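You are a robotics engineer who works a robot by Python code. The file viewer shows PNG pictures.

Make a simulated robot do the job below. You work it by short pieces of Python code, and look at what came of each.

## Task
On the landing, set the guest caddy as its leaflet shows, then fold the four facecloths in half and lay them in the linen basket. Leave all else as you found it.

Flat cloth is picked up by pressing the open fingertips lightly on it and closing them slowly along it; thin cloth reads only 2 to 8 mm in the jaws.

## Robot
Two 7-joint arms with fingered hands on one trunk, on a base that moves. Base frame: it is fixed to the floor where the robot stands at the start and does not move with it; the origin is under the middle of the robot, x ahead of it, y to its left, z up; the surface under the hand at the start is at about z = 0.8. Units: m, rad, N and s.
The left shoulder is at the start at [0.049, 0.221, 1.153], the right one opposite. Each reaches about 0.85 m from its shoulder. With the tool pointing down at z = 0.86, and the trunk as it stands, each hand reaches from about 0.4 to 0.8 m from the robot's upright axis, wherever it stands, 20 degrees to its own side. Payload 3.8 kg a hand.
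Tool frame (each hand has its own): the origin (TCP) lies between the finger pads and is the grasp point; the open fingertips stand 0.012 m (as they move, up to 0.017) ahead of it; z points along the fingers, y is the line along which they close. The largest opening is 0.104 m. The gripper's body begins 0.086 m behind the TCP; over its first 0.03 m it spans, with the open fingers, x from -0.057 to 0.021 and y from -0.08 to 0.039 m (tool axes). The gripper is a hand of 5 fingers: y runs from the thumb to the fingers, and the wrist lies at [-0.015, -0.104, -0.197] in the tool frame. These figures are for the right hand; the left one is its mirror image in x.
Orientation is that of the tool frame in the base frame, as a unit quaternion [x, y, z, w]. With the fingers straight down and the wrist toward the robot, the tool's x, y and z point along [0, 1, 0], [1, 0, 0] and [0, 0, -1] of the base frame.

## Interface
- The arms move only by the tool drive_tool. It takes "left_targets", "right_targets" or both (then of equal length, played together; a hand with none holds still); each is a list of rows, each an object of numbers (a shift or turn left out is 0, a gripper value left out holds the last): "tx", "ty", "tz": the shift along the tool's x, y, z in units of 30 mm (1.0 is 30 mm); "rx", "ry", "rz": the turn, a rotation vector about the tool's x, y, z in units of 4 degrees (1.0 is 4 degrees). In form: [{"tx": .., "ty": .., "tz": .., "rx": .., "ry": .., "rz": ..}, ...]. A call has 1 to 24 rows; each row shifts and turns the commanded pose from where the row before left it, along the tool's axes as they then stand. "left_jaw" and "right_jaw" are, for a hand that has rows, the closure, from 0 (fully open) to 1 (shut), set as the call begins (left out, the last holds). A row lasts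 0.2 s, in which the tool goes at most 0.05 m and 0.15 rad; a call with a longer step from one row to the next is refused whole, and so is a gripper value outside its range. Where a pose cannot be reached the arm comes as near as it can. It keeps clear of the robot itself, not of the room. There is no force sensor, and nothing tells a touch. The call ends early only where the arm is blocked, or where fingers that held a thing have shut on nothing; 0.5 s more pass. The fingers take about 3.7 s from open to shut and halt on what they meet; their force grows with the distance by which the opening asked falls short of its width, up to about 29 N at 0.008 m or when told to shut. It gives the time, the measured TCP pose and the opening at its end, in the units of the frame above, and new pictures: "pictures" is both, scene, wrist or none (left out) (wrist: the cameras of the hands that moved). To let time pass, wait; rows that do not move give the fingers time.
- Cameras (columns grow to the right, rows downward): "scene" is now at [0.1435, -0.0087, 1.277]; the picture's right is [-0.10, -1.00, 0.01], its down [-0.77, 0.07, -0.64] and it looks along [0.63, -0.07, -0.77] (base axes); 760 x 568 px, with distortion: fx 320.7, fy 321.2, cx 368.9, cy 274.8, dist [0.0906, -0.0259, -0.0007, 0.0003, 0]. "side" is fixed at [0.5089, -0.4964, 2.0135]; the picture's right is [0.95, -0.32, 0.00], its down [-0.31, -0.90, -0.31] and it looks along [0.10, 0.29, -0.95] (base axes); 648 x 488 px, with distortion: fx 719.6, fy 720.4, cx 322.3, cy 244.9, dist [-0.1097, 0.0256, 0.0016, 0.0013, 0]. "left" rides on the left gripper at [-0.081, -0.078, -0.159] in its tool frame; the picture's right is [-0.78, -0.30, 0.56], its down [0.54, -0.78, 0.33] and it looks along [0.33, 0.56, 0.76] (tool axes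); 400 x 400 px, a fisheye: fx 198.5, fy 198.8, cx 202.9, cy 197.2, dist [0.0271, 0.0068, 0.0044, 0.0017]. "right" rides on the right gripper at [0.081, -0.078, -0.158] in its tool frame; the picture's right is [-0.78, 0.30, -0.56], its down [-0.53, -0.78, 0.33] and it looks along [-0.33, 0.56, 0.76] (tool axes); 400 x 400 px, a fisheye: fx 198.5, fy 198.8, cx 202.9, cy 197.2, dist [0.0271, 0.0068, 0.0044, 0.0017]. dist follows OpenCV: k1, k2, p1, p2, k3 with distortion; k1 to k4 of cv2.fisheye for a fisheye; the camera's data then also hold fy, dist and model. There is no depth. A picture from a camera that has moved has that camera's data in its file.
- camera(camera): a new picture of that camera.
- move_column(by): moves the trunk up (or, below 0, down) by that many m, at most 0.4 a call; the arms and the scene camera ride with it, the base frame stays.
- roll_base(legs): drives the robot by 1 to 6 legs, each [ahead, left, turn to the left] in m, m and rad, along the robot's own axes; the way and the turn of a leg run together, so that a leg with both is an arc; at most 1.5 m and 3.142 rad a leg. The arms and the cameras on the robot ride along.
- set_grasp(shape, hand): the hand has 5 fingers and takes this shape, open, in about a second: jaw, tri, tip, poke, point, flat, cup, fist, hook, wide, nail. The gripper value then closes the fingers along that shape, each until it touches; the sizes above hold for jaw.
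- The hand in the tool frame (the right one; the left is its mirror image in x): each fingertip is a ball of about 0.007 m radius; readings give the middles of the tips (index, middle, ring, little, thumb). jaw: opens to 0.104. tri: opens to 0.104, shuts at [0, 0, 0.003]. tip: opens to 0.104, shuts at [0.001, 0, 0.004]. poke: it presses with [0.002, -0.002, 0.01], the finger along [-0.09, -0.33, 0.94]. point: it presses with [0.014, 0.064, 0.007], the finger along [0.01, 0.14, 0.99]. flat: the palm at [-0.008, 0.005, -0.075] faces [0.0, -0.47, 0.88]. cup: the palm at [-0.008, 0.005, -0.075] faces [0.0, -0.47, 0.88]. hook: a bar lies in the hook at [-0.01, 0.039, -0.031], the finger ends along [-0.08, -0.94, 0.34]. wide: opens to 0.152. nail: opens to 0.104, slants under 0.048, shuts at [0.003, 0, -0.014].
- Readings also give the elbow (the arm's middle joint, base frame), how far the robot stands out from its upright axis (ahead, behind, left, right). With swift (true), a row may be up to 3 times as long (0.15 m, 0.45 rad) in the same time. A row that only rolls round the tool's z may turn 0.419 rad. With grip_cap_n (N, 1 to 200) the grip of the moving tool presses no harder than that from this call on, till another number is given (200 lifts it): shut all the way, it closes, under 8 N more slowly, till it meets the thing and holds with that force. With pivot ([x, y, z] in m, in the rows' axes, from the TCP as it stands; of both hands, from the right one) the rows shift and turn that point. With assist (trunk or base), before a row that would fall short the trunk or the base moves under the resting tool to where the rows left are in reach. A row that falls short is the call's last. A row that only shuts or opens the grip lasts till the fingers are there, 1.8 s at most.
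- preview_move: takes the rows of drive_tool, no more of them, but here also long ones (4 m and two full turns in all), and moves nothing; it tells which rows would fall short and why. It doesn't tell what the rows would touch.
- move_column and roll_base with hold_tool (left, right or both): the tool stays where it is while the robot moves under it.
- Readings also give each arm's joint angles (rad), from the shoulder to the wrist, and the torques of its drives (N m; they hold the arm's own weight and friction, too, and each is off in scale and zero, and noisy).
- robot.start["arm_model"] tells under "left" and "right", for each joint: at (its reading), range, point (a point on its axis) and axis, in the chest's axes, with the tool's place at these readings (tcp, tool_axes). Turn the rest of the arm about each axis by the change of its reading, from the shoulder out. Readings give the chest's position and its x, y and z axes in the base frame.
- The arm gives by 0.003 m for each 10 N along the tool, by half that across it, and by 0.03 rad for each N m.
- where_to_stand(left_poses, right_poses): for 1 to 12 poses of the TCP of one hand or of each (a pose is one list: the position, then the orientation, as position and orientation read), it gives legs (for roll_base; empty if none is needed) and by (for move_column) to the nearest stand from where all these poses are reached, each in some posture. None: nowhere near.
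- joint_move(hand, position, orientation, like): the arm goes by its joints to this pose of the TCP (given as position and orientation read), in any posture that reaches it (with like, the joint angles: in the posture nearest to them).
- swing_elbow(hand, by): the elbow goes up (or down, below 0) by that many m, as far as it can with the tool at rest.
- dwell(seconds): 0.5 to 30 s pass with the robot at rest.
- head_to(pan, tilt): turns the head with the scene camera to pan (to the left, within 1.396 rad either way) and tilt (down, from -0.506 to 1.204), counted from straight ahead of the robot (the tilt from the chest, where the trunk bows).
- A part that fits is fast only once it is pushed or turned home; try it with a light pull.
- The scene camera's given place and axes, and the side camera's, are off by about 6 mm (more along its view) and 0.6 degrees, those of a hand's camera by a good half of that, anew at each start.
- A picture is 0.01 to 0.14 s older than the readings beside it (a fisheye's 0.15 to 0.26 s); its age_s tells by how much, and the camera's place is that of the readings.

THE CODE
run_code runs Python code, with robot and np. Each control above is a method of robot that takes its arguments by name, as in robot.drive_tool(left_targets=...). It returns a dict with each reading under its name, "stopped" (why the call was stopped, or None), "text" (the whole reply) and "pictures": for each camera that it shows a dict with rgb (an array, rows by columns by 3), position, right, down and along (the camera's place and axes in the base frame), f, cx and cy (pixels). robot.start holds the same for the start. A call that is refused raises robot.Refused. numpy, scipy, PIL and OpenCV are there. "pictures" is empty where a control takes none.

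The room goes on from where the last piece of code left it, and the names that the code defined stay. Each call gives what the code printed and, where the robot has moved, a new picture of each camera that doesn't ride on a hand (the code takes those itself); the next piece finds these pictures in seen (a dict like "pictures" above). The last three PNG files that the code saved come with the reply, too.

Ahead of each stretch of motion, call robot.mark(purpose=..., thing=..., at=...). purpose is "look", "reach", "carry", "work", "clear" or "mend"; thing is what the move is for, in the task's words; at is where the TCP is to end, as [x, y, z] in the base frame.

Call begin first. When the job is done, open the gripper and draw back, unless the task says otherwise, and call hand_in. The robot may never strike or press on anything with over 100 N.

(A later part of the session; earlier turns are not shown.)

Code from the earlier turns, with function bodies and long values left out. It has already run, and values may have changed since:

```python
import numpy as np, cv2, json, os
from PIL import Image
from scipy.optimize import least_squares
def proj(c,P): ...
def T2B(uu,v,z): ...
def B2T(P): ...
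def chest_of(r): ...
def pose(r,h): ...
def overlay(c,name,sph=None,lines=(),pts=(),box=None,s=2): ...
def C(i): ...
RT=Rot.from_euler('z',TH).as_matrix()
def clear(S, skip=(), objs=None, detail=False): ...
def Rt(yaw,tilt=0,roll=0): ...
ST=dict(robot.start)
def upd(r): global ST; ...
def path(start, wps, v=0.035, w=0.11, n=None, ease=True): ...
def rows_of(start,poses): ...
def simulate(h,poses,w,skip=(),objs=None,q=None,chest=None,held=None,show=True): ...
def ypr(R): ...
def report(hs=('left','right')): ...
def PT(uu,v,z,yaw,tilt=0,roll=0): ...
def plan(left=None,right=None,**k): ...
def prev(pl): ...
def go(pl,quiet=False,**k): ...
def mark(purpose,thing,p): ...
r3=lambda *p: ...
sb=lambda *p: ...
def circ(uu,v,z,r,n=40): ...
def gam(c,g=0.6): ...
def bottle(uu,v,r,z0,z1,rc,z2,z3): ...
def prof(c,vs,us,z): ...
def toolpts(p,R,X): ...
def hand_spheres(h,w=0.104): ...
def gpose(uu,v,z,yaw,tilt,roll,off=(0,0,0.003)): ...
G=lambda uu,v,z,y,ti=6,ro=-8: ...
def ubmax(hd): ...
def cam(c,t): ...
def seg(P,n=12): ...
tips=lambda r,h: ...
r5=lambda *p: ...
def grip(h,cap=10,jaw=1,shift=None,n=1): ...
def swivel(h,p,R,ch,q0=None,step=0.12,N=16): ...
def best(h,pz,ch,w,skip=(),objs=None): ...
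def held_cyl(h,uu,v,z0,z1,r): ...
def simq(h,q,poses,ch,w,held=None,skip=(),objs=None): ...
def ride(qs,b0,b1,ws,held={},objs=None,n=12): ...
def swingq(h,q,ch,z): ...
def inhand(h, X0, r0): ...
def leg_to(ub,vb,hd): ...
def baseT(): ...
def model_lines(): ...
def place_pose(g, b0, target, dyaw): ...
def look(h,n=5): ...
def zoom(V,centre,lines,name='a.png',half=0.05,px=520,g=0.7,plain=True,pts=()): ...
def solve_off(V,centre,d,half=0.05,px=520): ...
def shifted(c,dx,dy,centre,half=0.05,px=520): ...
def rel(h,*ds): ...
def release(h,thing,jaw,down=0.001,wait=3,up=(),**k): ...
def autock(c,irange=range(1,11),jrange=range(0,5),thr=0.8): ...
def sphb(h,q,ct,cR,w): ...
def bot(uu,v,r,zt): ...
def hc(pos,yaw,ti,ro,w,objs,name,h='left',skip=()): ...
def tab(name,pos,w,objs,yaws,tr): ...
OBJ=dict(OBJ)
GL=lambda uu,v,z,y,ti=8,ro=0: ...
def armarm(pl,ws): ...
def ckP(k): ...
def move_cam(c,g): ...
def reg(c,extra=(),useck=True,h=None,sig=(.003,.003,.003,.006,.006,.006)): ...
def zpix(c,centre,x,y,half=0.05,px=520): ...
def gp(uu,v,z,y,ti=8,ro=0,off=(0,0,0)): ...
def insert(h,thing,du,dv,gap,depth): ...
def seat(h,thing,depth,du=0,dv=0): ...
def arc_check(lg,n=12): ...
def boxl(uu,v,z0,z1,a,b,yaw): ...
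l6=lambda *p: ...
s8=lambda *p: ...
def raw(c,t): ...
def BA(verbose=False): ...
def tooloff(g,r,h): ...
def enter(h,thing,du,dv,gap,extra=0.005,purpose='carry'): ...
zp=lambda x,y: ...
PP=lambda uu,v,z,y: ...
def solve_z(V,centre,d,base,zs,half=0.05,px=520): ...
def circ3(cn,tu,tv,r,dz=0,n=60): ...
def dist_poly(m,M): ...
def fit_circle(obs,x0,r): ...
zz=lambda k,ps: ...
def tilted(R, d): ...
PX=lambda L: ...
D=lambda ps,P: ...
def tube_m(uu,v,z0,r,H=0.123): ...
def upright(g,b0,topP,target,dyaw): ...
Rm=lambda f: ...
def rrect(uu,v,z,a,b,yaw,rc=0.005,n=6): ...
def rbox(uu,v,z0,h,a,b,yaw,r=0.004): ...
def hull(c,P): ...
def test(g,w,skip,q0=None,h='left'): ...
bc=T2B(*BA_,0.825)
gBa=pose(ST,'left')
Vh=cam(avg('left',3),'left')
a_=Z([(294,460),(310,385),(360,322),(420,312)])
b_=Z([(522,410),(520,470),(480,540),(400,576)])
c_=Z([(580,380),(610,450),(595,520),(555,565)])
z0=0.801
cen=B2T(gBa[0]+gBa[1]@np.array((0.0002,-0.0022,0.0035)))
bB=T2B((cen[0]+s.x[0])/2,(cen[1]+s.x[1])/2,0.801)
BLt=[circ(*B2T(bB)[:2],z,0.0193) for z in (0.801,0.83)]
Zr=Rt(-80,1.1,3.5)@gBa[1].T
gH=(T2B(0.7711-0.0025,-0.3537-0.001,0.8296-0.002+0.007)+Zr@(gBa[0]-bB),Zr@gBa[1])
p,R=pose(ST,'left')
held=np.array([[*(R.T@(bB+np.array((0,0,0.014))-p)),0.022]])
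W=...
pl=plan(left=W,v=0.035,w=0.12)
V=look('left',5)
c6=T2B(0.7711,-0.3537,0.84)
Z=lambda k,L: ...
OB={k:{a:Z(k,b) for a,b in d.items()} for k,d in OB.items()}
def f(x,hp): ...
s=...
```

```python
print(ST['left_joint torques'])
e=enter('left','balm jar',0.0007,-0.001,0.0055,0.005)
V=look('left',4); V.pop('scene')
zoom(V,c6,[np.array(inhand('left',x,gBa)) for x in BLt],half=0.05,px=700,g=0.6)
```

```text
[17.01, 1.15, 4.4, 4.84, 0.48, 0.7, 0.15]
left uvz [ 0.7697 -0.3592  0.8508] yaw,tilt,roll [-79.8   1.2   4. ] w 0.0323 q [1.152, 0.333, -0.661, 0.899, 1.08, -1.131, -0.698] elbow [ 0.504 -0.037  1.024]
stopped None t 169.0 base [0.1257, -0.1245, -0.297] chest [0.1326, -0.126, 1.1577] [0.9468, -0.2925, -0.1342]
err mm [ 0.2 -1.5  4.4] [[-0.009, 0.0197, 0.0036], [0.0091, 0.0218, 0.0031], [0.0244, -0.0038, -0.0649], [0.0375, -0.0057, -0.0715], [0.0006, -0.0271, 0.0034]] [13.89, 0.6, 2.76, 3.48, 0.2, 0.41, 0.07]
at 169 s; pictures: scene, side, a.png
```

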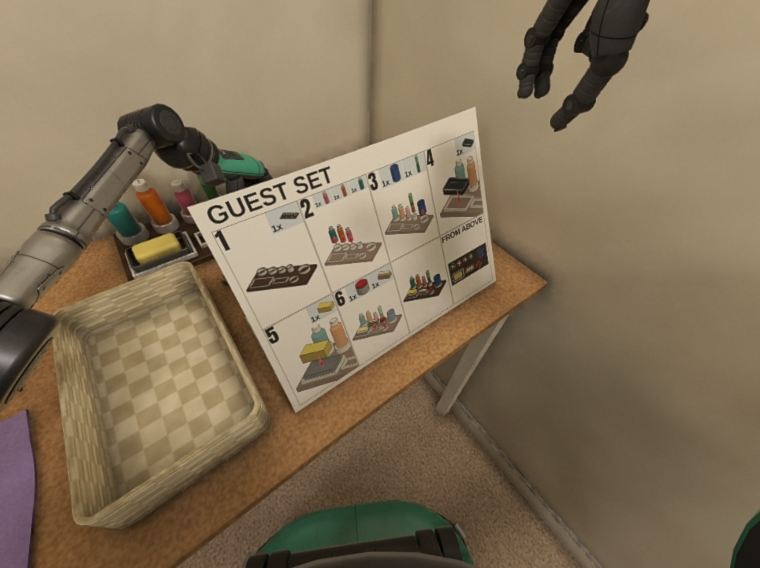

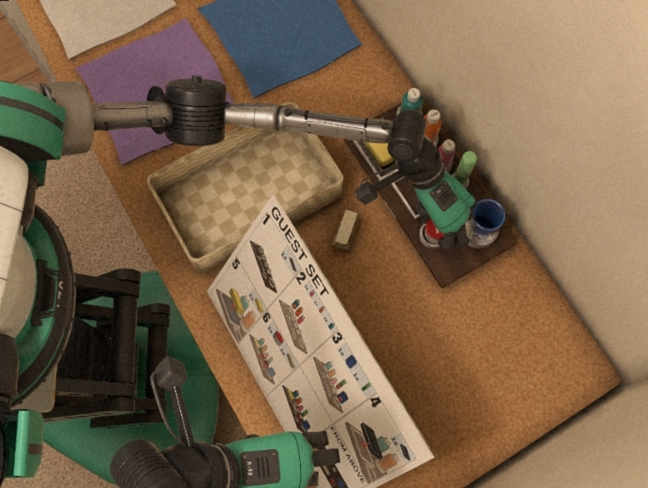

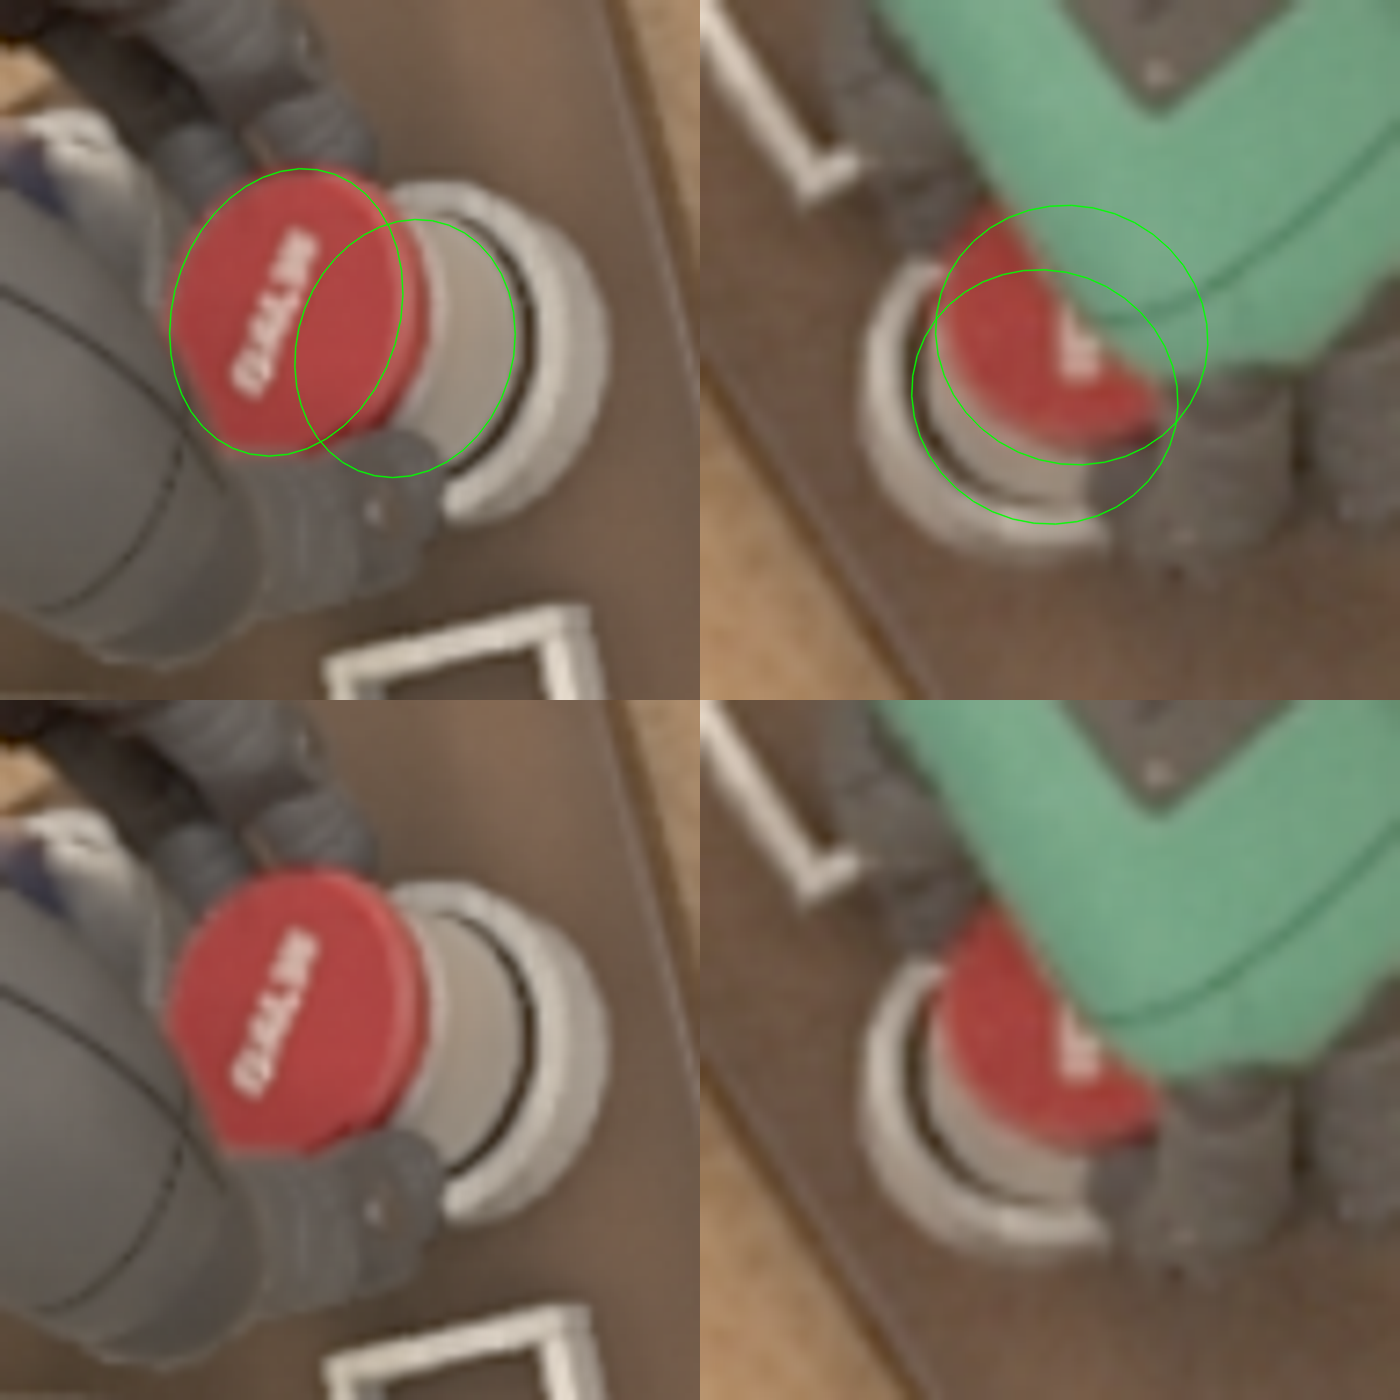

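```python
z_before=B2T(pose(ST,'left')[0])
pl={'left':rel('left',(-0.0003,0.0003,0.0035),(-0.001,0.0013,0.004),(-0.001,0.0013,0.003),(-0.001,0.0013,0.001),(-0.001,0.0013,-0.001))}
mark('mend','balm jar',pl['left'][-1][0]+np.array((0,0,-0.004))); go(pl); print(((B2T(pose(ST,'left')[0])-z_before)*1000).round(1),ST['left_joint torques'])
V=look('left',4); V.pop('scene')
zoom(V,c6,[],half=0.05,px=700,g=0.6,plain=False)
```

```text
left uvz [ 0.768  -0.3572  0.8491] yaw,tilt,roll [-79.8   1.    4. ] w 0.0317 q [1.143, 0.34, -0.66, 0.913, 1.079, -1.133, -0.695] elbow [ 0.504 -0.035  1.022]
stopped None t 170.3 base [0.1256, -0.1245, -0.297] chest [0.1322, -0.1261, 1.1577] [0.9468, -0.2925, -0.1339]
[-1.7  2.  -1.7] [14.3, 1.84, 2.83, 3.5, -0.02, 0.58, 0.02]
at 170 s; pictures: scene, side, a.png
```

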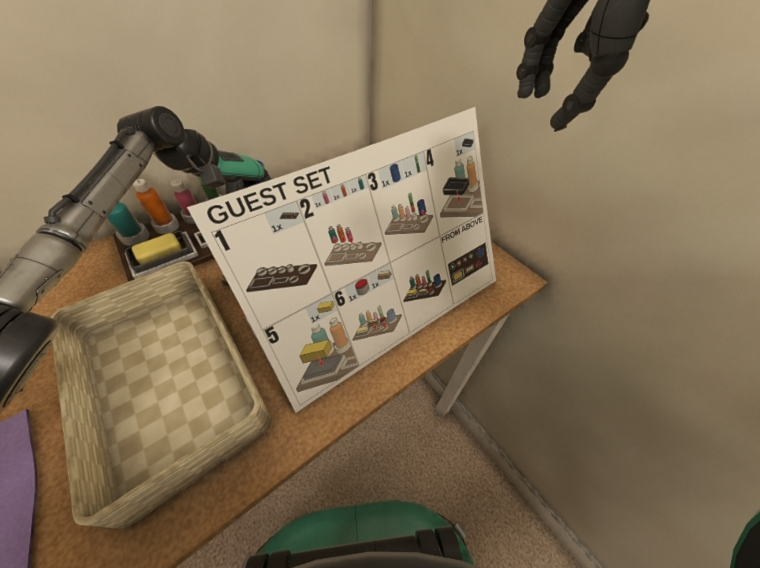

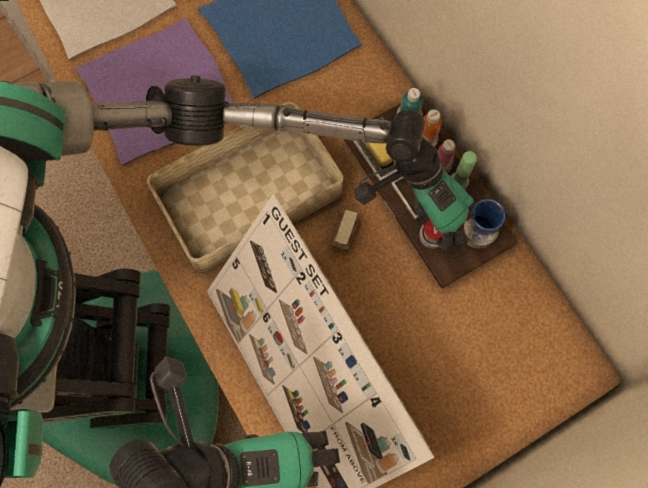

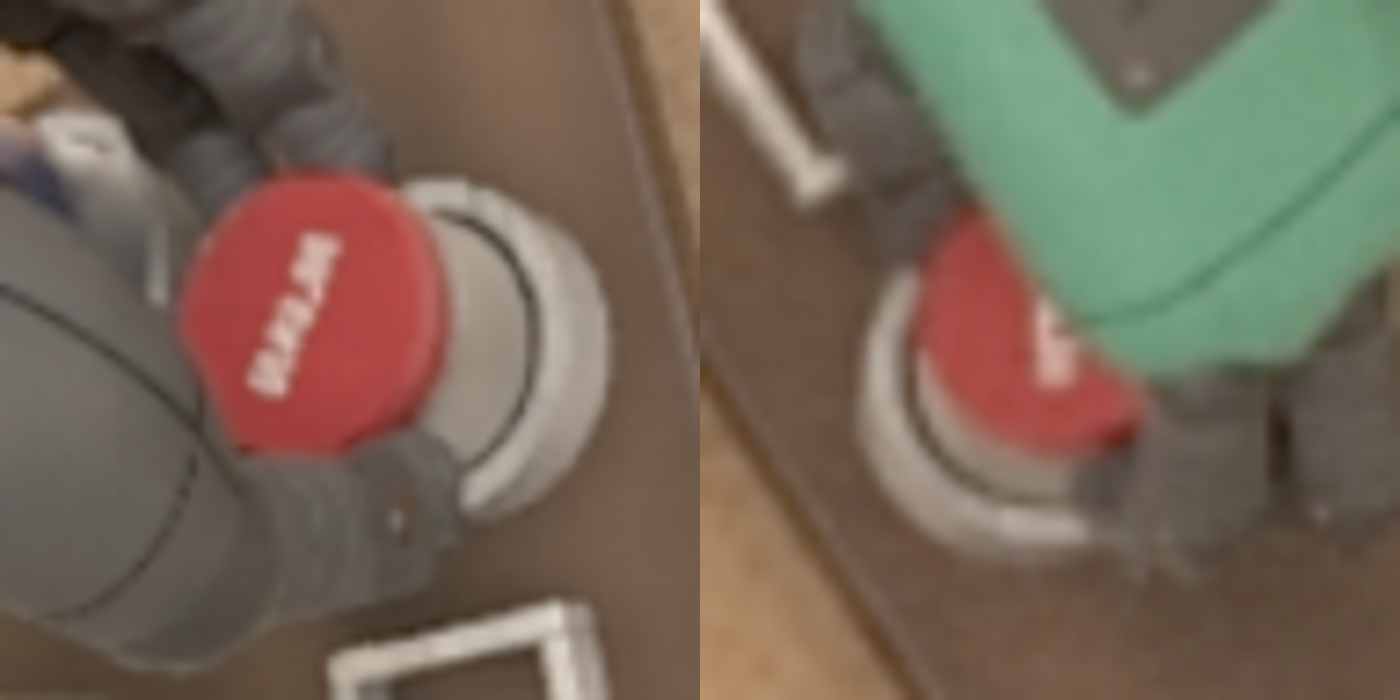

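```python
V=look('left',8); V.pop('scene')
zoom(V,c6,[],half=0.035,px=900,g=0.6,plain=False)
```

```text
at 170 s; pictures: a.png
```

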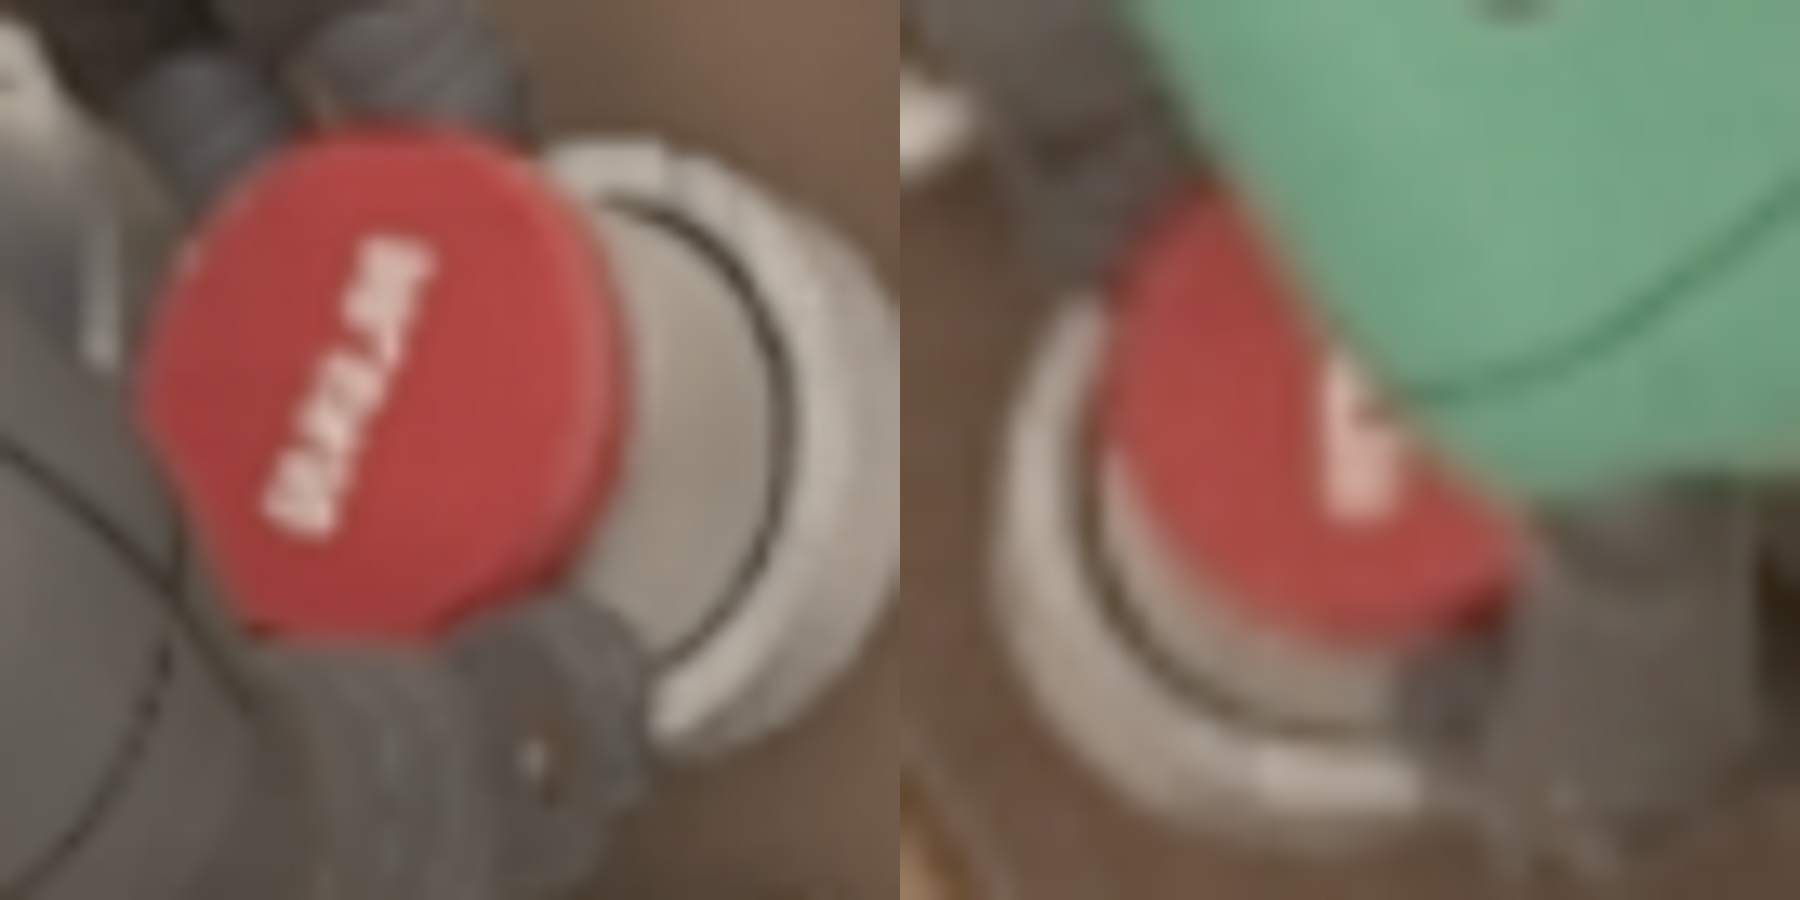

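```python
S,P=sphb('left',np.array([ST['left_joint angles']]),*chest_of(ST),0.032); print(clear(S[0],('balm',),None,True))
V=look('left',4)
cx=T2B(0.81,-0.37,0.88); ims=[]
for k,c in V.items():
    m=proj(c,cx); hw=int(0.085*c['f']/np.linalg.norm(cx-c['position'])); x,y=int(m[0]),int(m[1]); box=(x-hw,y-hw,x+hw,y+hw)
    ims.append(np.vstack([cv2.resize(overlay(gam(c,0.55),None,sph=S[0][10:19],lines=[circ(0.8449,-0.3875,0.896,0.0275)],box=box,s=600/(2*hw)),(600,600)),cv2.resize(overlay(gam(c,0.55),None,box=box,s=600/(2*hw)),(600,600))]))
Image.fromarray(np.hstack(ims)).save('a.png')
```

```text
[(0.008, 'ring_balm', 19), (0.0138, 'cup', 15), (0.0205, 'caddy', 0), (0.0246, 'ring_cup', 5)]
at 170 s; pictures: a.png
```

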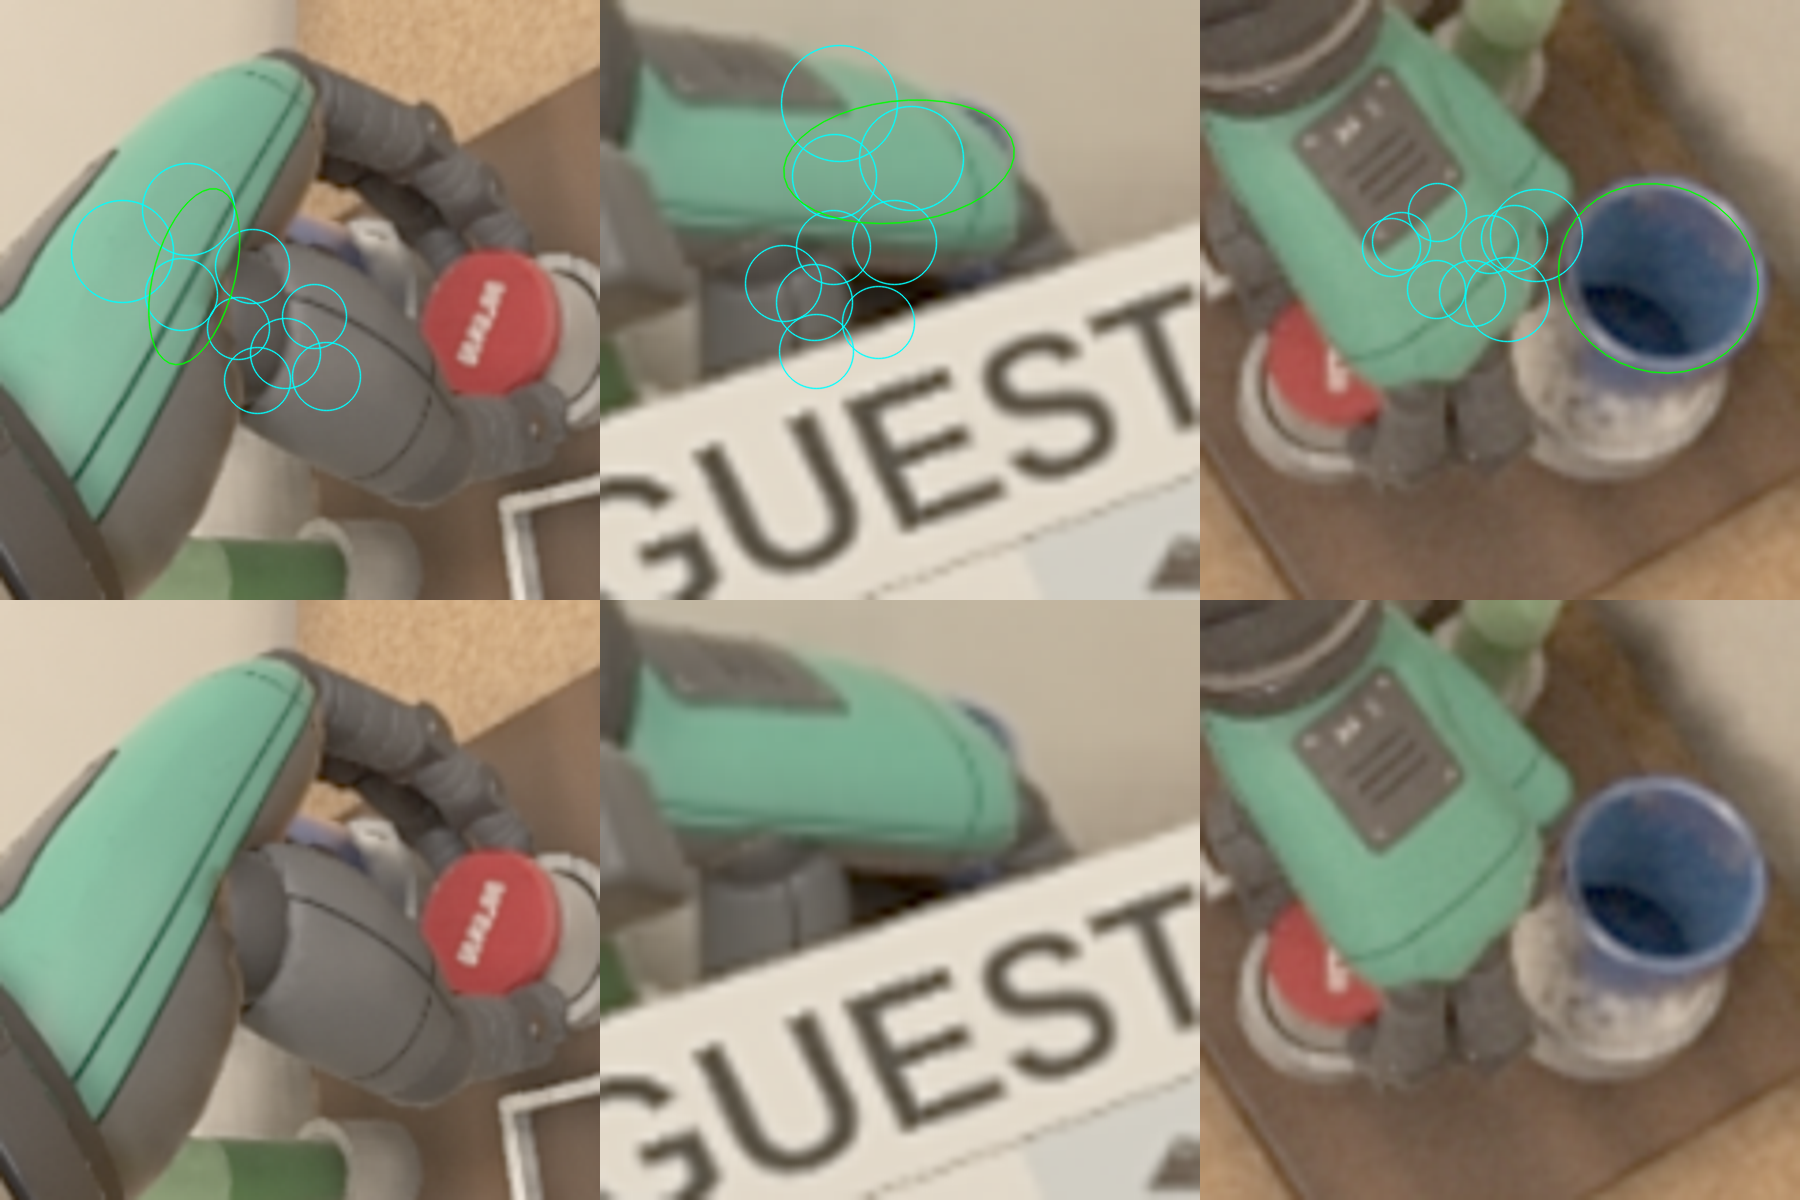

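```python
z_before=B2T(pose(ST,'left')[0])
pl={'left':rel('left',*[np.array(a)/1000 for a in ((0,0,3),(0,0,5),(-0.8,0.2,5.2),(-1.3,0.2,5),(-1.3,0.2,4.5),(-1.3,0.2,3),(-1.0,0.1,0.5),(-0.8,0,-1))])}
mark('mend','balm jar',pl['left'][-1][0]+np.array((0,0,-0.004))); go(pl); print(((B2T(pose(ST,'left')[0])-z_before)*1000).round(1),ST['left_joint torques'])
V=look('left',6); V.pop('scene')
zoom(V,c6,[],half=0.035,px=900,g=0.6,plain=False)
```

```text
left uvz [ 0.768  -0.3569  0.8451] yaw,tilt,roll [-79.8   0.9   3.9] w 0.0314 q [1.138, 0.34, -0.66, 0.915, 1.077, -1.131, -0.695] elbow [ 0.502 -0.034  1.021]
stopped None t 172.3 base [0.1257, -0.1245, -0.297] chest [0.1333, -0.1263, 1.1575] [0.9467, -0.2926, -0.135]
[ 0.1  0.3 -4. ] [17.7, 1.0, 4.16, 4.81, 0.47, 0.73, 0.04]
at 172 s; pictures: scene, side, a.png
```

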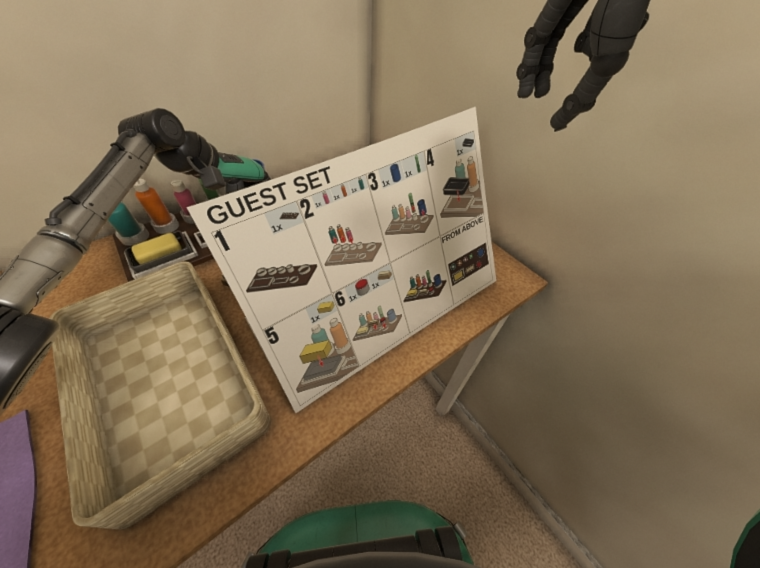

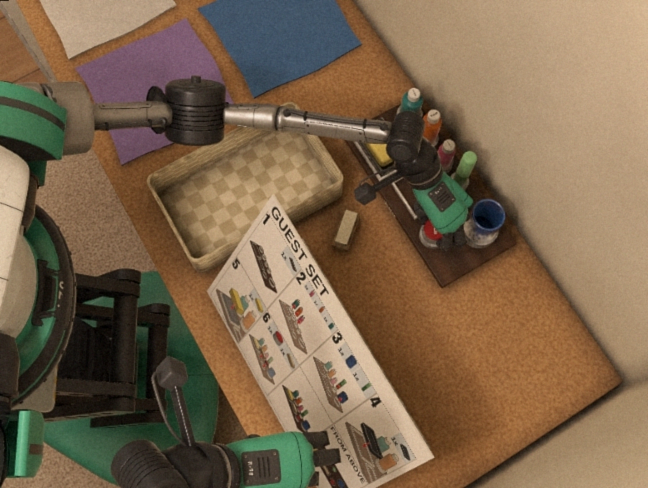

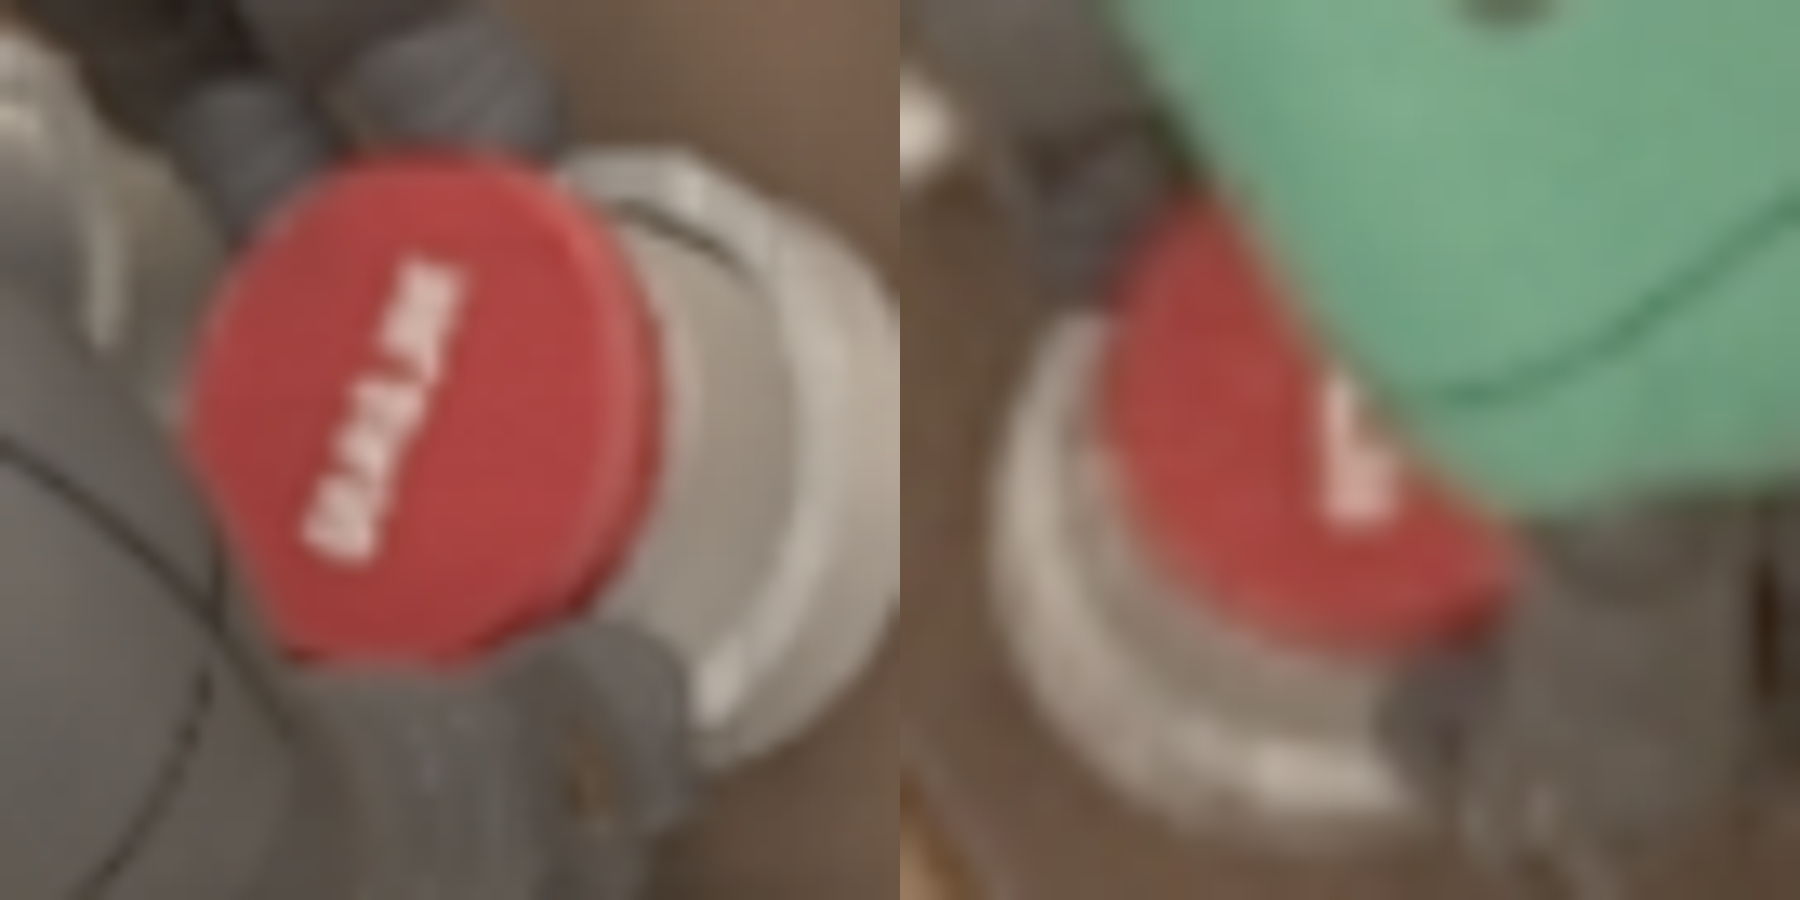

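```python
e=seat('left','balm jar',0.0068,0.0006,-0.0004)
OBJ['balm']=('c',0.7711,-0.3537,0.02,0.848)
BR=(0.6466,-0.264); brc_=T2B(*BR,0.82)
V=look('left',4)
zoom({'hand':V['hand'],'side':V['side']},c6,[circ(0.7711,-0.3537,0.8185+0.028,0.02)],half=0.05,px=600,g=0.6,plain=False)
zoom({k:C(k) for k in ('side0','L8','L7')}|{'now':V['hand']},brc_,boxl(*BR,0.804,0.817,0.0135,0.0345,-51)+boxl(*BR,0.817,0.83,0.0105,0.0315,-51),name='b.png',half=0.055,px=450,g=0.7)
```

```text
left uvz [ 0.7689 -0.3581  0.8398] yaw,tilt,roll [-79.8   1.    3.9] w 0.0314 q [1.138, 0.33, -0.66, 0.888, 1.077, -1.117, -0.71] elbow [ 0.502 -0.037  1.021]
stopped None t 173.1 base [0.1257, -0.1245, -0.297] chest [0.1328, -0.1262, 1.1576] [0.9468, -0.2925, -0.1345]
err mm [ 0.3 -0.7  1.5] [15.78, 0.24, 2.87, 3.72, 0.25, 0.52, 0.05]
at 173 s; pictures: scene, side, a.png, b.png
```

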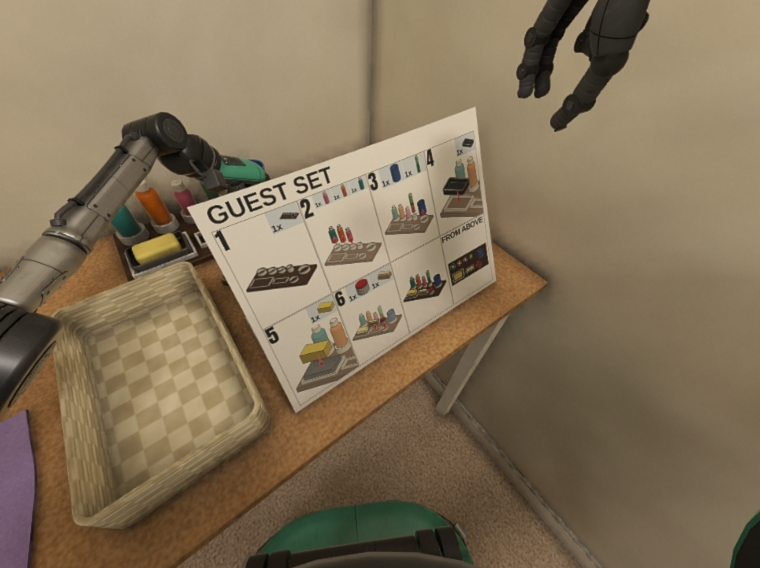

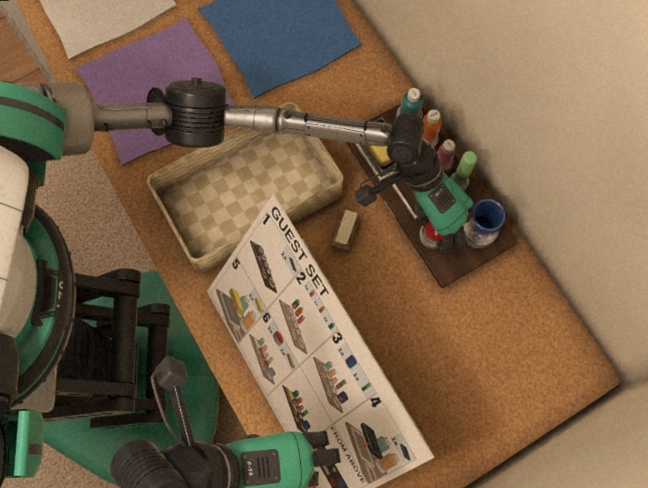

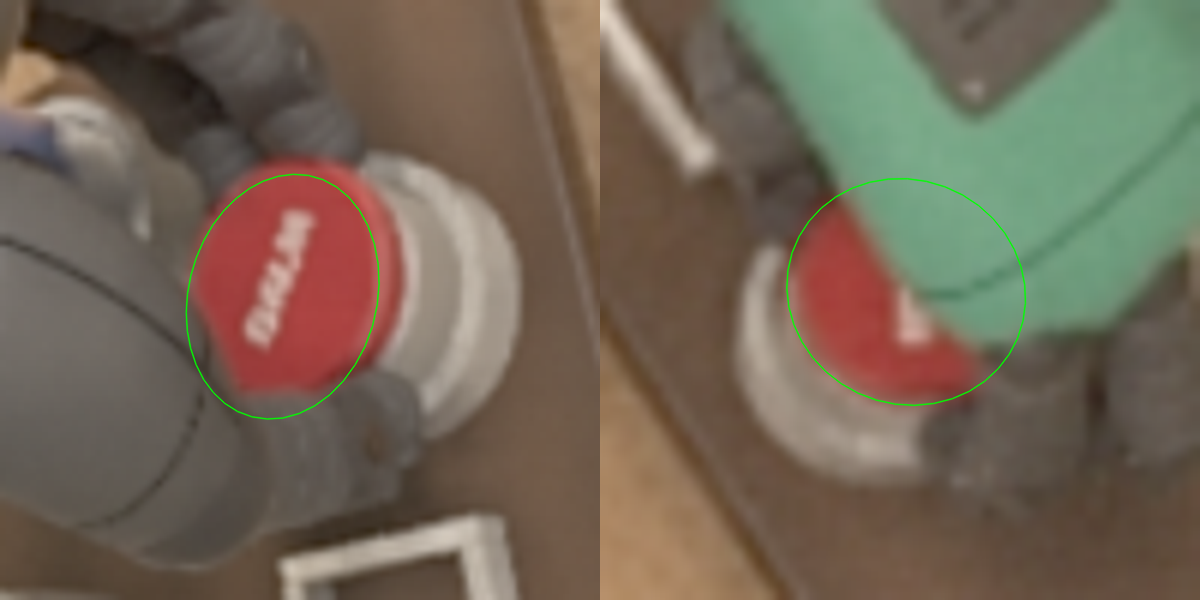

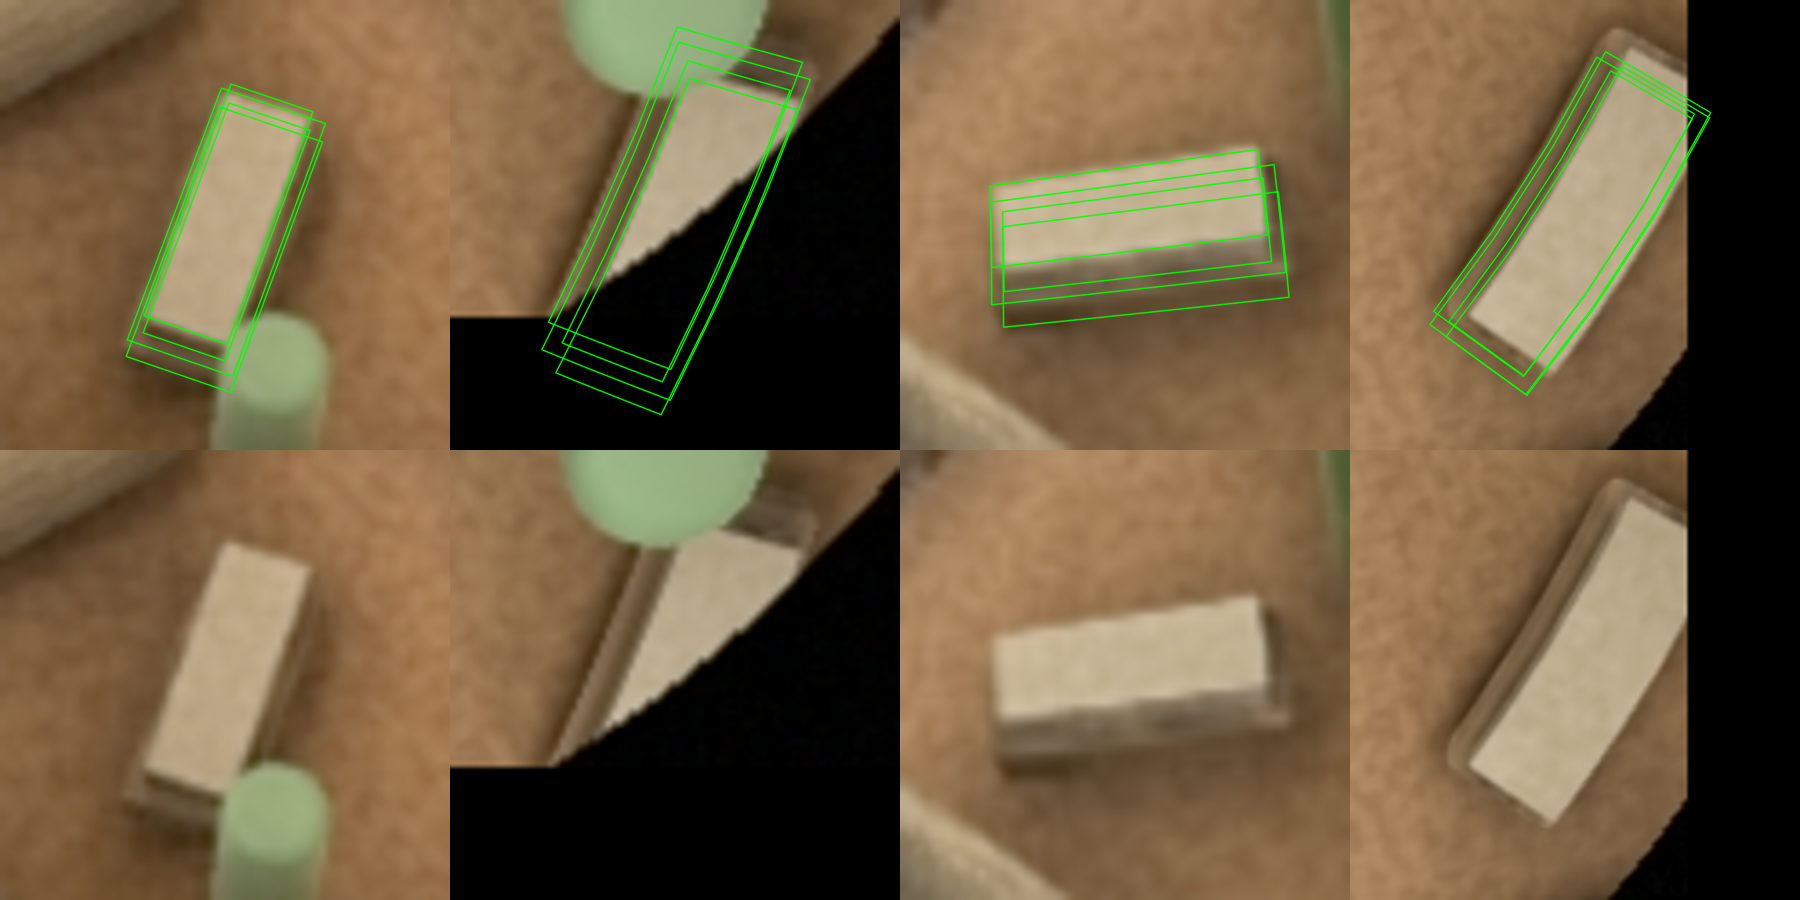

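```python
p,R=pose(ST,'left')
for ro,ti in ((0,1),(-6,1),(-10,1),(-10,-3),(-14,0)):
    g=gp(*BR,0.823,-51,ti,ro)
    W=[(p+RT@np.array((-0.003,0,0.035)),R),PT(0.715,-0.315,0.885,-66,1,ro/2),(g[0]+RT@np.array((0.008,-0.004,0.034)),g[1]),(g[0]+RT@np.array((0.0,0,0.016)),g[1]),g]
    P=path((p,R),W,v=0.02); print(ro,ti); q=simulate('left',P[2:],0.048,skip=('brush','table','balm','ring_balm'))
    S,_=sphb('left',q[None],*chest_of(ST),0.048); print(clear(S[0],('brush','table'),None,True))
    gP=place_pose(g,T2B(*BR,0.804),(0.7797,-0.272,0.8185),50)
    P2=path(g,[(g[0]+RT@np.array((0.005,0,0.02)),g[1]),PT(0.71,-0.272,0.875,-28,ti,ro),(gP[0]+np.array((0,0,0.02)),gP[1]),gP],v=0.02); q=simulate('left',P2,0.022,skip=('brush','table','caddy'),q=q)
    S,_=sphb('left',q[None],*chest_of(ST),0.04); print(clear(S[0],('brush','table','caddy'),None,True))
```

```text
0 1
left n 11 worst [((-0.0005, 'leaflet', 37), 8, 8.555125139100837e-17), ((0.0002, 'leaflet', 37), 7, 3.338466762759399e-16), ((0.0062, 'leaflet', 37), 9, 5.722257885237859e-16)] maxerr 0.0000 
   q [ 0.61  0.74 -0.59  1.87  0.69 -1.18  0.3 ] elbow [0.447 0.118 0.962] reach 0.416
[(0.0092, 'leaflet', 37), (0.0137, 'bR', 22), (0.0232, 'bF', 16), (0.05, 'caddy', 6)]
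left n 12 worst [((0.0035, 'leaflet', 37), 1, 1.0840310890359911e-16), ((0.0061, 'leaflet', 37), 0, 1.735553846301693e-16), ((0.008, 'leaflet', 37), 2, 1.3037895637516974e-16)] maxerr 0.0000 
   q [ 0.92  0.42 -0.63  1.35  0.2  -1.43  0.94] elbow [0.48  0.004 0.976] reach 0.522
[(0.0187, 'ring_green', 1), (0.0197, 'pink', 7), (0.02, 'ring_pink', 6), (0.0202, 'green', 2)]
-6 1
left n 11 worst [((0.0076, 'leaflet', 37), 8, 3.249844744747015e-16), ((0.0082, 'leaflet', 37), 7, 3.3056148573842944e-16), ((0.0098, 'bR', 22), 10, 1.3442253055905057e-16)] maxerr 0.0000 
   q [ 0.59  0.74 -0.54  1.84  0.81 -1.14  0.26] elbow [0.444 0.121 0.96 ] reach 0.425
[(0.0098, 'bR', 22), (0.0173, 'leaflet', 37), (0.0198, 'bF', 16), (0.0485, 'caddy', 6)]
left n 12 worst [((0.0114, 'leaflet', 37), 1, 2.1716562060993647e-16), ((0.0142, 'leaflet', 37), 0, 3.5745925586258043e-16), ((0.0147, 'leaflet', 37), 2, 1.511711962804797e-16)] maxerr 0.0000 
   q [ 0.87  0.45 -0.59  1.41  0.25 -1.37  0.97] elbow [0.475 0.02  0.969] reach 0.512
[(0.0184, 'pink', 7), (0.0189, 'ring_pink', 6), (0.0196, 'ring_green', 1), (0.0219, 'green', 2)]
-10 1
left n 11 worst [((0.0072, 'bR', 22), 10, 5.667704866406971e-16), ((0.0097, 'bR', 22), 9, 3.387112856805174e-16), ((0.0133, 'bR', 21), 8, 3.5407585072416616e-16)] maxerr 0.0000 
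   q [ 0.57  0.73 -0.5   1.81  0.89 -1.13  0.23] elbow [0.441 0.122 0.958] reach 0.431
[(0.0072, 'bR', 22), (0.0177, 'bF', 16), (0.0235, 'leaflet', 37), (0.0474, 'caddy', 6)]
left n 12 worst [((0.0136, 'bR', 22), 0, 1.1775474446587468e-16), ((0.0174, 'leaflet', 37), 1, 8.069511387893051e-16), ((0.02, 'leaflet', 37), 2, 3.983284888910013e-16)] maxerr 0.0000 
   q [ 0.83  0.47 -0.55  1.44  0.28 -1.32  0.99] elbow [0.471 0.029 0.964] reach 0.506
[(0.0178, 'pink', 7), (0.0181, 'ring_pink', 6), (0.0202, 'ring_green', 1), (0.0232, 'green', 2)]
-10 -3
left n 11 worst [((0.011, 'bR', 22), 10, 2.6453803812886514e-16), ((0.0137, 'bR', 22), 9, 3.587549911282324e-16), ((0.0158, 'bR', 21), 8, 1.835044742617905e-16)] maxerr 0.0000 
   q [ 0.63  0.71 -0.53  1.76  0.91 -1.2   0.22] elbow [0.45  0.11  0.962] reach 0.442
[(0.011, 'bR', 22), (0.0206, 'bF', 16), (0.0279, 'leaflet', 37), (0.0462, 'caddy', 6)]
left n 12 worst [((0.0175, 'bR', 22), 0, 3.398307971871216e-16), ((0.0194, 'pink', 7), 9, 1.1817664741145403e-16), ((0.0194, 'pink', 7), 10, 3.6491868704547527e-16)] maxerr 0.0000 
   q [ 0.88  0.48 -0.57  1.38  0.37 -1.34  0.96] elbow [0.479 0.026 0.974] reach 0.516
[(0.0157, 'pink', 7), (0.016, 'ring_pink', 6), (0.0185, 'ring_green', 1), (0.0209, 'green', 2)]
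-14 0
left n 11 worst [((0.0054, 'bR', 22), 10, 2.2614724607188e-16), ((0.0081, 'bR', 22), 9, 3.397153128642609e-16), ((0.0122, 'bR', 21), 8, 1.8269152237298288e-16)] maxerr 0.0000 
   q [ 0.57  0.72 -0.47  1.76  0.97 -1.13  0.19] elbow [0.442 0.119 0.957] reach 0.441
[(0.0054, 'bR', 22), (0.0165, 'bF', 16), (0.0317, 'leaflet', 37), (0.0461, 'caddy', 6)]
left n 12 worst [((0.0119, 'bR', 22), 0, 1.7824642459280182e-16), ((0.0173, 'bR', 16), 1, 3.845414011152942e-16), ((0.0205, 'pink', 7), 9, 2.313219708734501e-16)] maxerr 0.0000 
   q [ 0.8   0.49 -0.52  1.45  0.34 -1.27  0.99] elbow [0.468 0.038 0.961] reach 0.503
[(0.0167, 'pink', 7), (0.0169, 'ring_pink', 6), (0.0203, 'ring_green', 1), (0.024, 'green', 2)]
at 173 s; pictures: none, as the robot has not moved
```

```python
pl={'left':rel('left',(0,0,0.0015),(0,0,0.002),(0,0,0.002),(0,0,0.003),(0,0,0.012),(-0.003,0,0.026),(-0.012,0.004,0.038))}; mark('clear','balm jar',pl['left'][-1][0]); go(pl,left_jaw=0.55)
g=gp(*BR,0.823,-51,-4,-8); OFF=RT@np.array((0.004,0.002,0.002))
W=[PT(0.71,-0.312,0.882,-65,-2,-3),(g[0]+RT@np.array((0.02,-0.014,0.038)),Rt(-54,-4,-7.5)),(g[0]+RT@np.array((0.005,-0.003,0.025)),g[1])]
simulate('left',plan(left=W,v=0.025)['left'],0.046)
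pl=plan(left=[(a-OFF,b) for a,b in W],v=0.025)
mark('reach','brush',g[0]-OFF); go(pl,left_jaw=0.58)
V=look('left',4); V.pop('scene'); print(B2T(tips(ST,'left')).round(4))
BRL=boxl(*BR,0.804,0.817,0.0135,0.0345,-51)+boxl(*BR,0.83,0.83,0.0105,0.0315,-51)[:1]
zoom(V,brc_,BRL,half=0.06,px=800,pts=list(tips(ST,'left')))
```

```text
left uvz [ 0.7565 -0.3535  0.8753] yaw,tilt,roll [-79.8   1.    3.9] w 0.0462 q [1.127, 0.386, -0.649, 1.054, 1.065, -1.199, -0.607] elbow [ 0.506 -0.021  1.02 ]
stopped None t 175.0 base [0.1257, -0.1245, -0.297] chest [0.1333, -0.1262, 1.1575] [0.9467, -0.2926, -0.135]
left n 8 worst [((0.0136, 'brush', 19), 7, 2.550082239139961e-16), ((0.0162, 'brush', 19), 6, 3.602733134537431e-16), ((0.0198, 'balm', 5), 0, 1.7405768366680662e-16)] maxerr 0.0000 
   q [ 0.7   0.7  -0.54  1.77  0.9  -1.29  0.24] elbow [0.461 0.1   0.969] reach 0.440
left uvz [ 0.6492 -0.2698  0.8501] yaw,tilt,roll [-51.2  -3.7  -8.3] w 0.0436 q [0.703, 0.712, -0.555, 1.782, 0.908, -1.276, 0.253] elbow [0.462 0.103 0.97 ]
stopped None t 177.1 base [0.1257, -0.1245, -0.297] chest [0.1335, -0.1263, 1.157] [0.9466, -0.2925, -0.1356]
[[ 0.6595 -0.2973  0.8457]
 [ 0.6736 -0.2868  0.8438]
 [ 0.6725 -0.2471  0.9019]
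 [ 0.6812 -0.2375  0.9061]
 [ 0.6302 -0.2461  0.8489]]
at 177 s; pictures: scene, side, a.png
```

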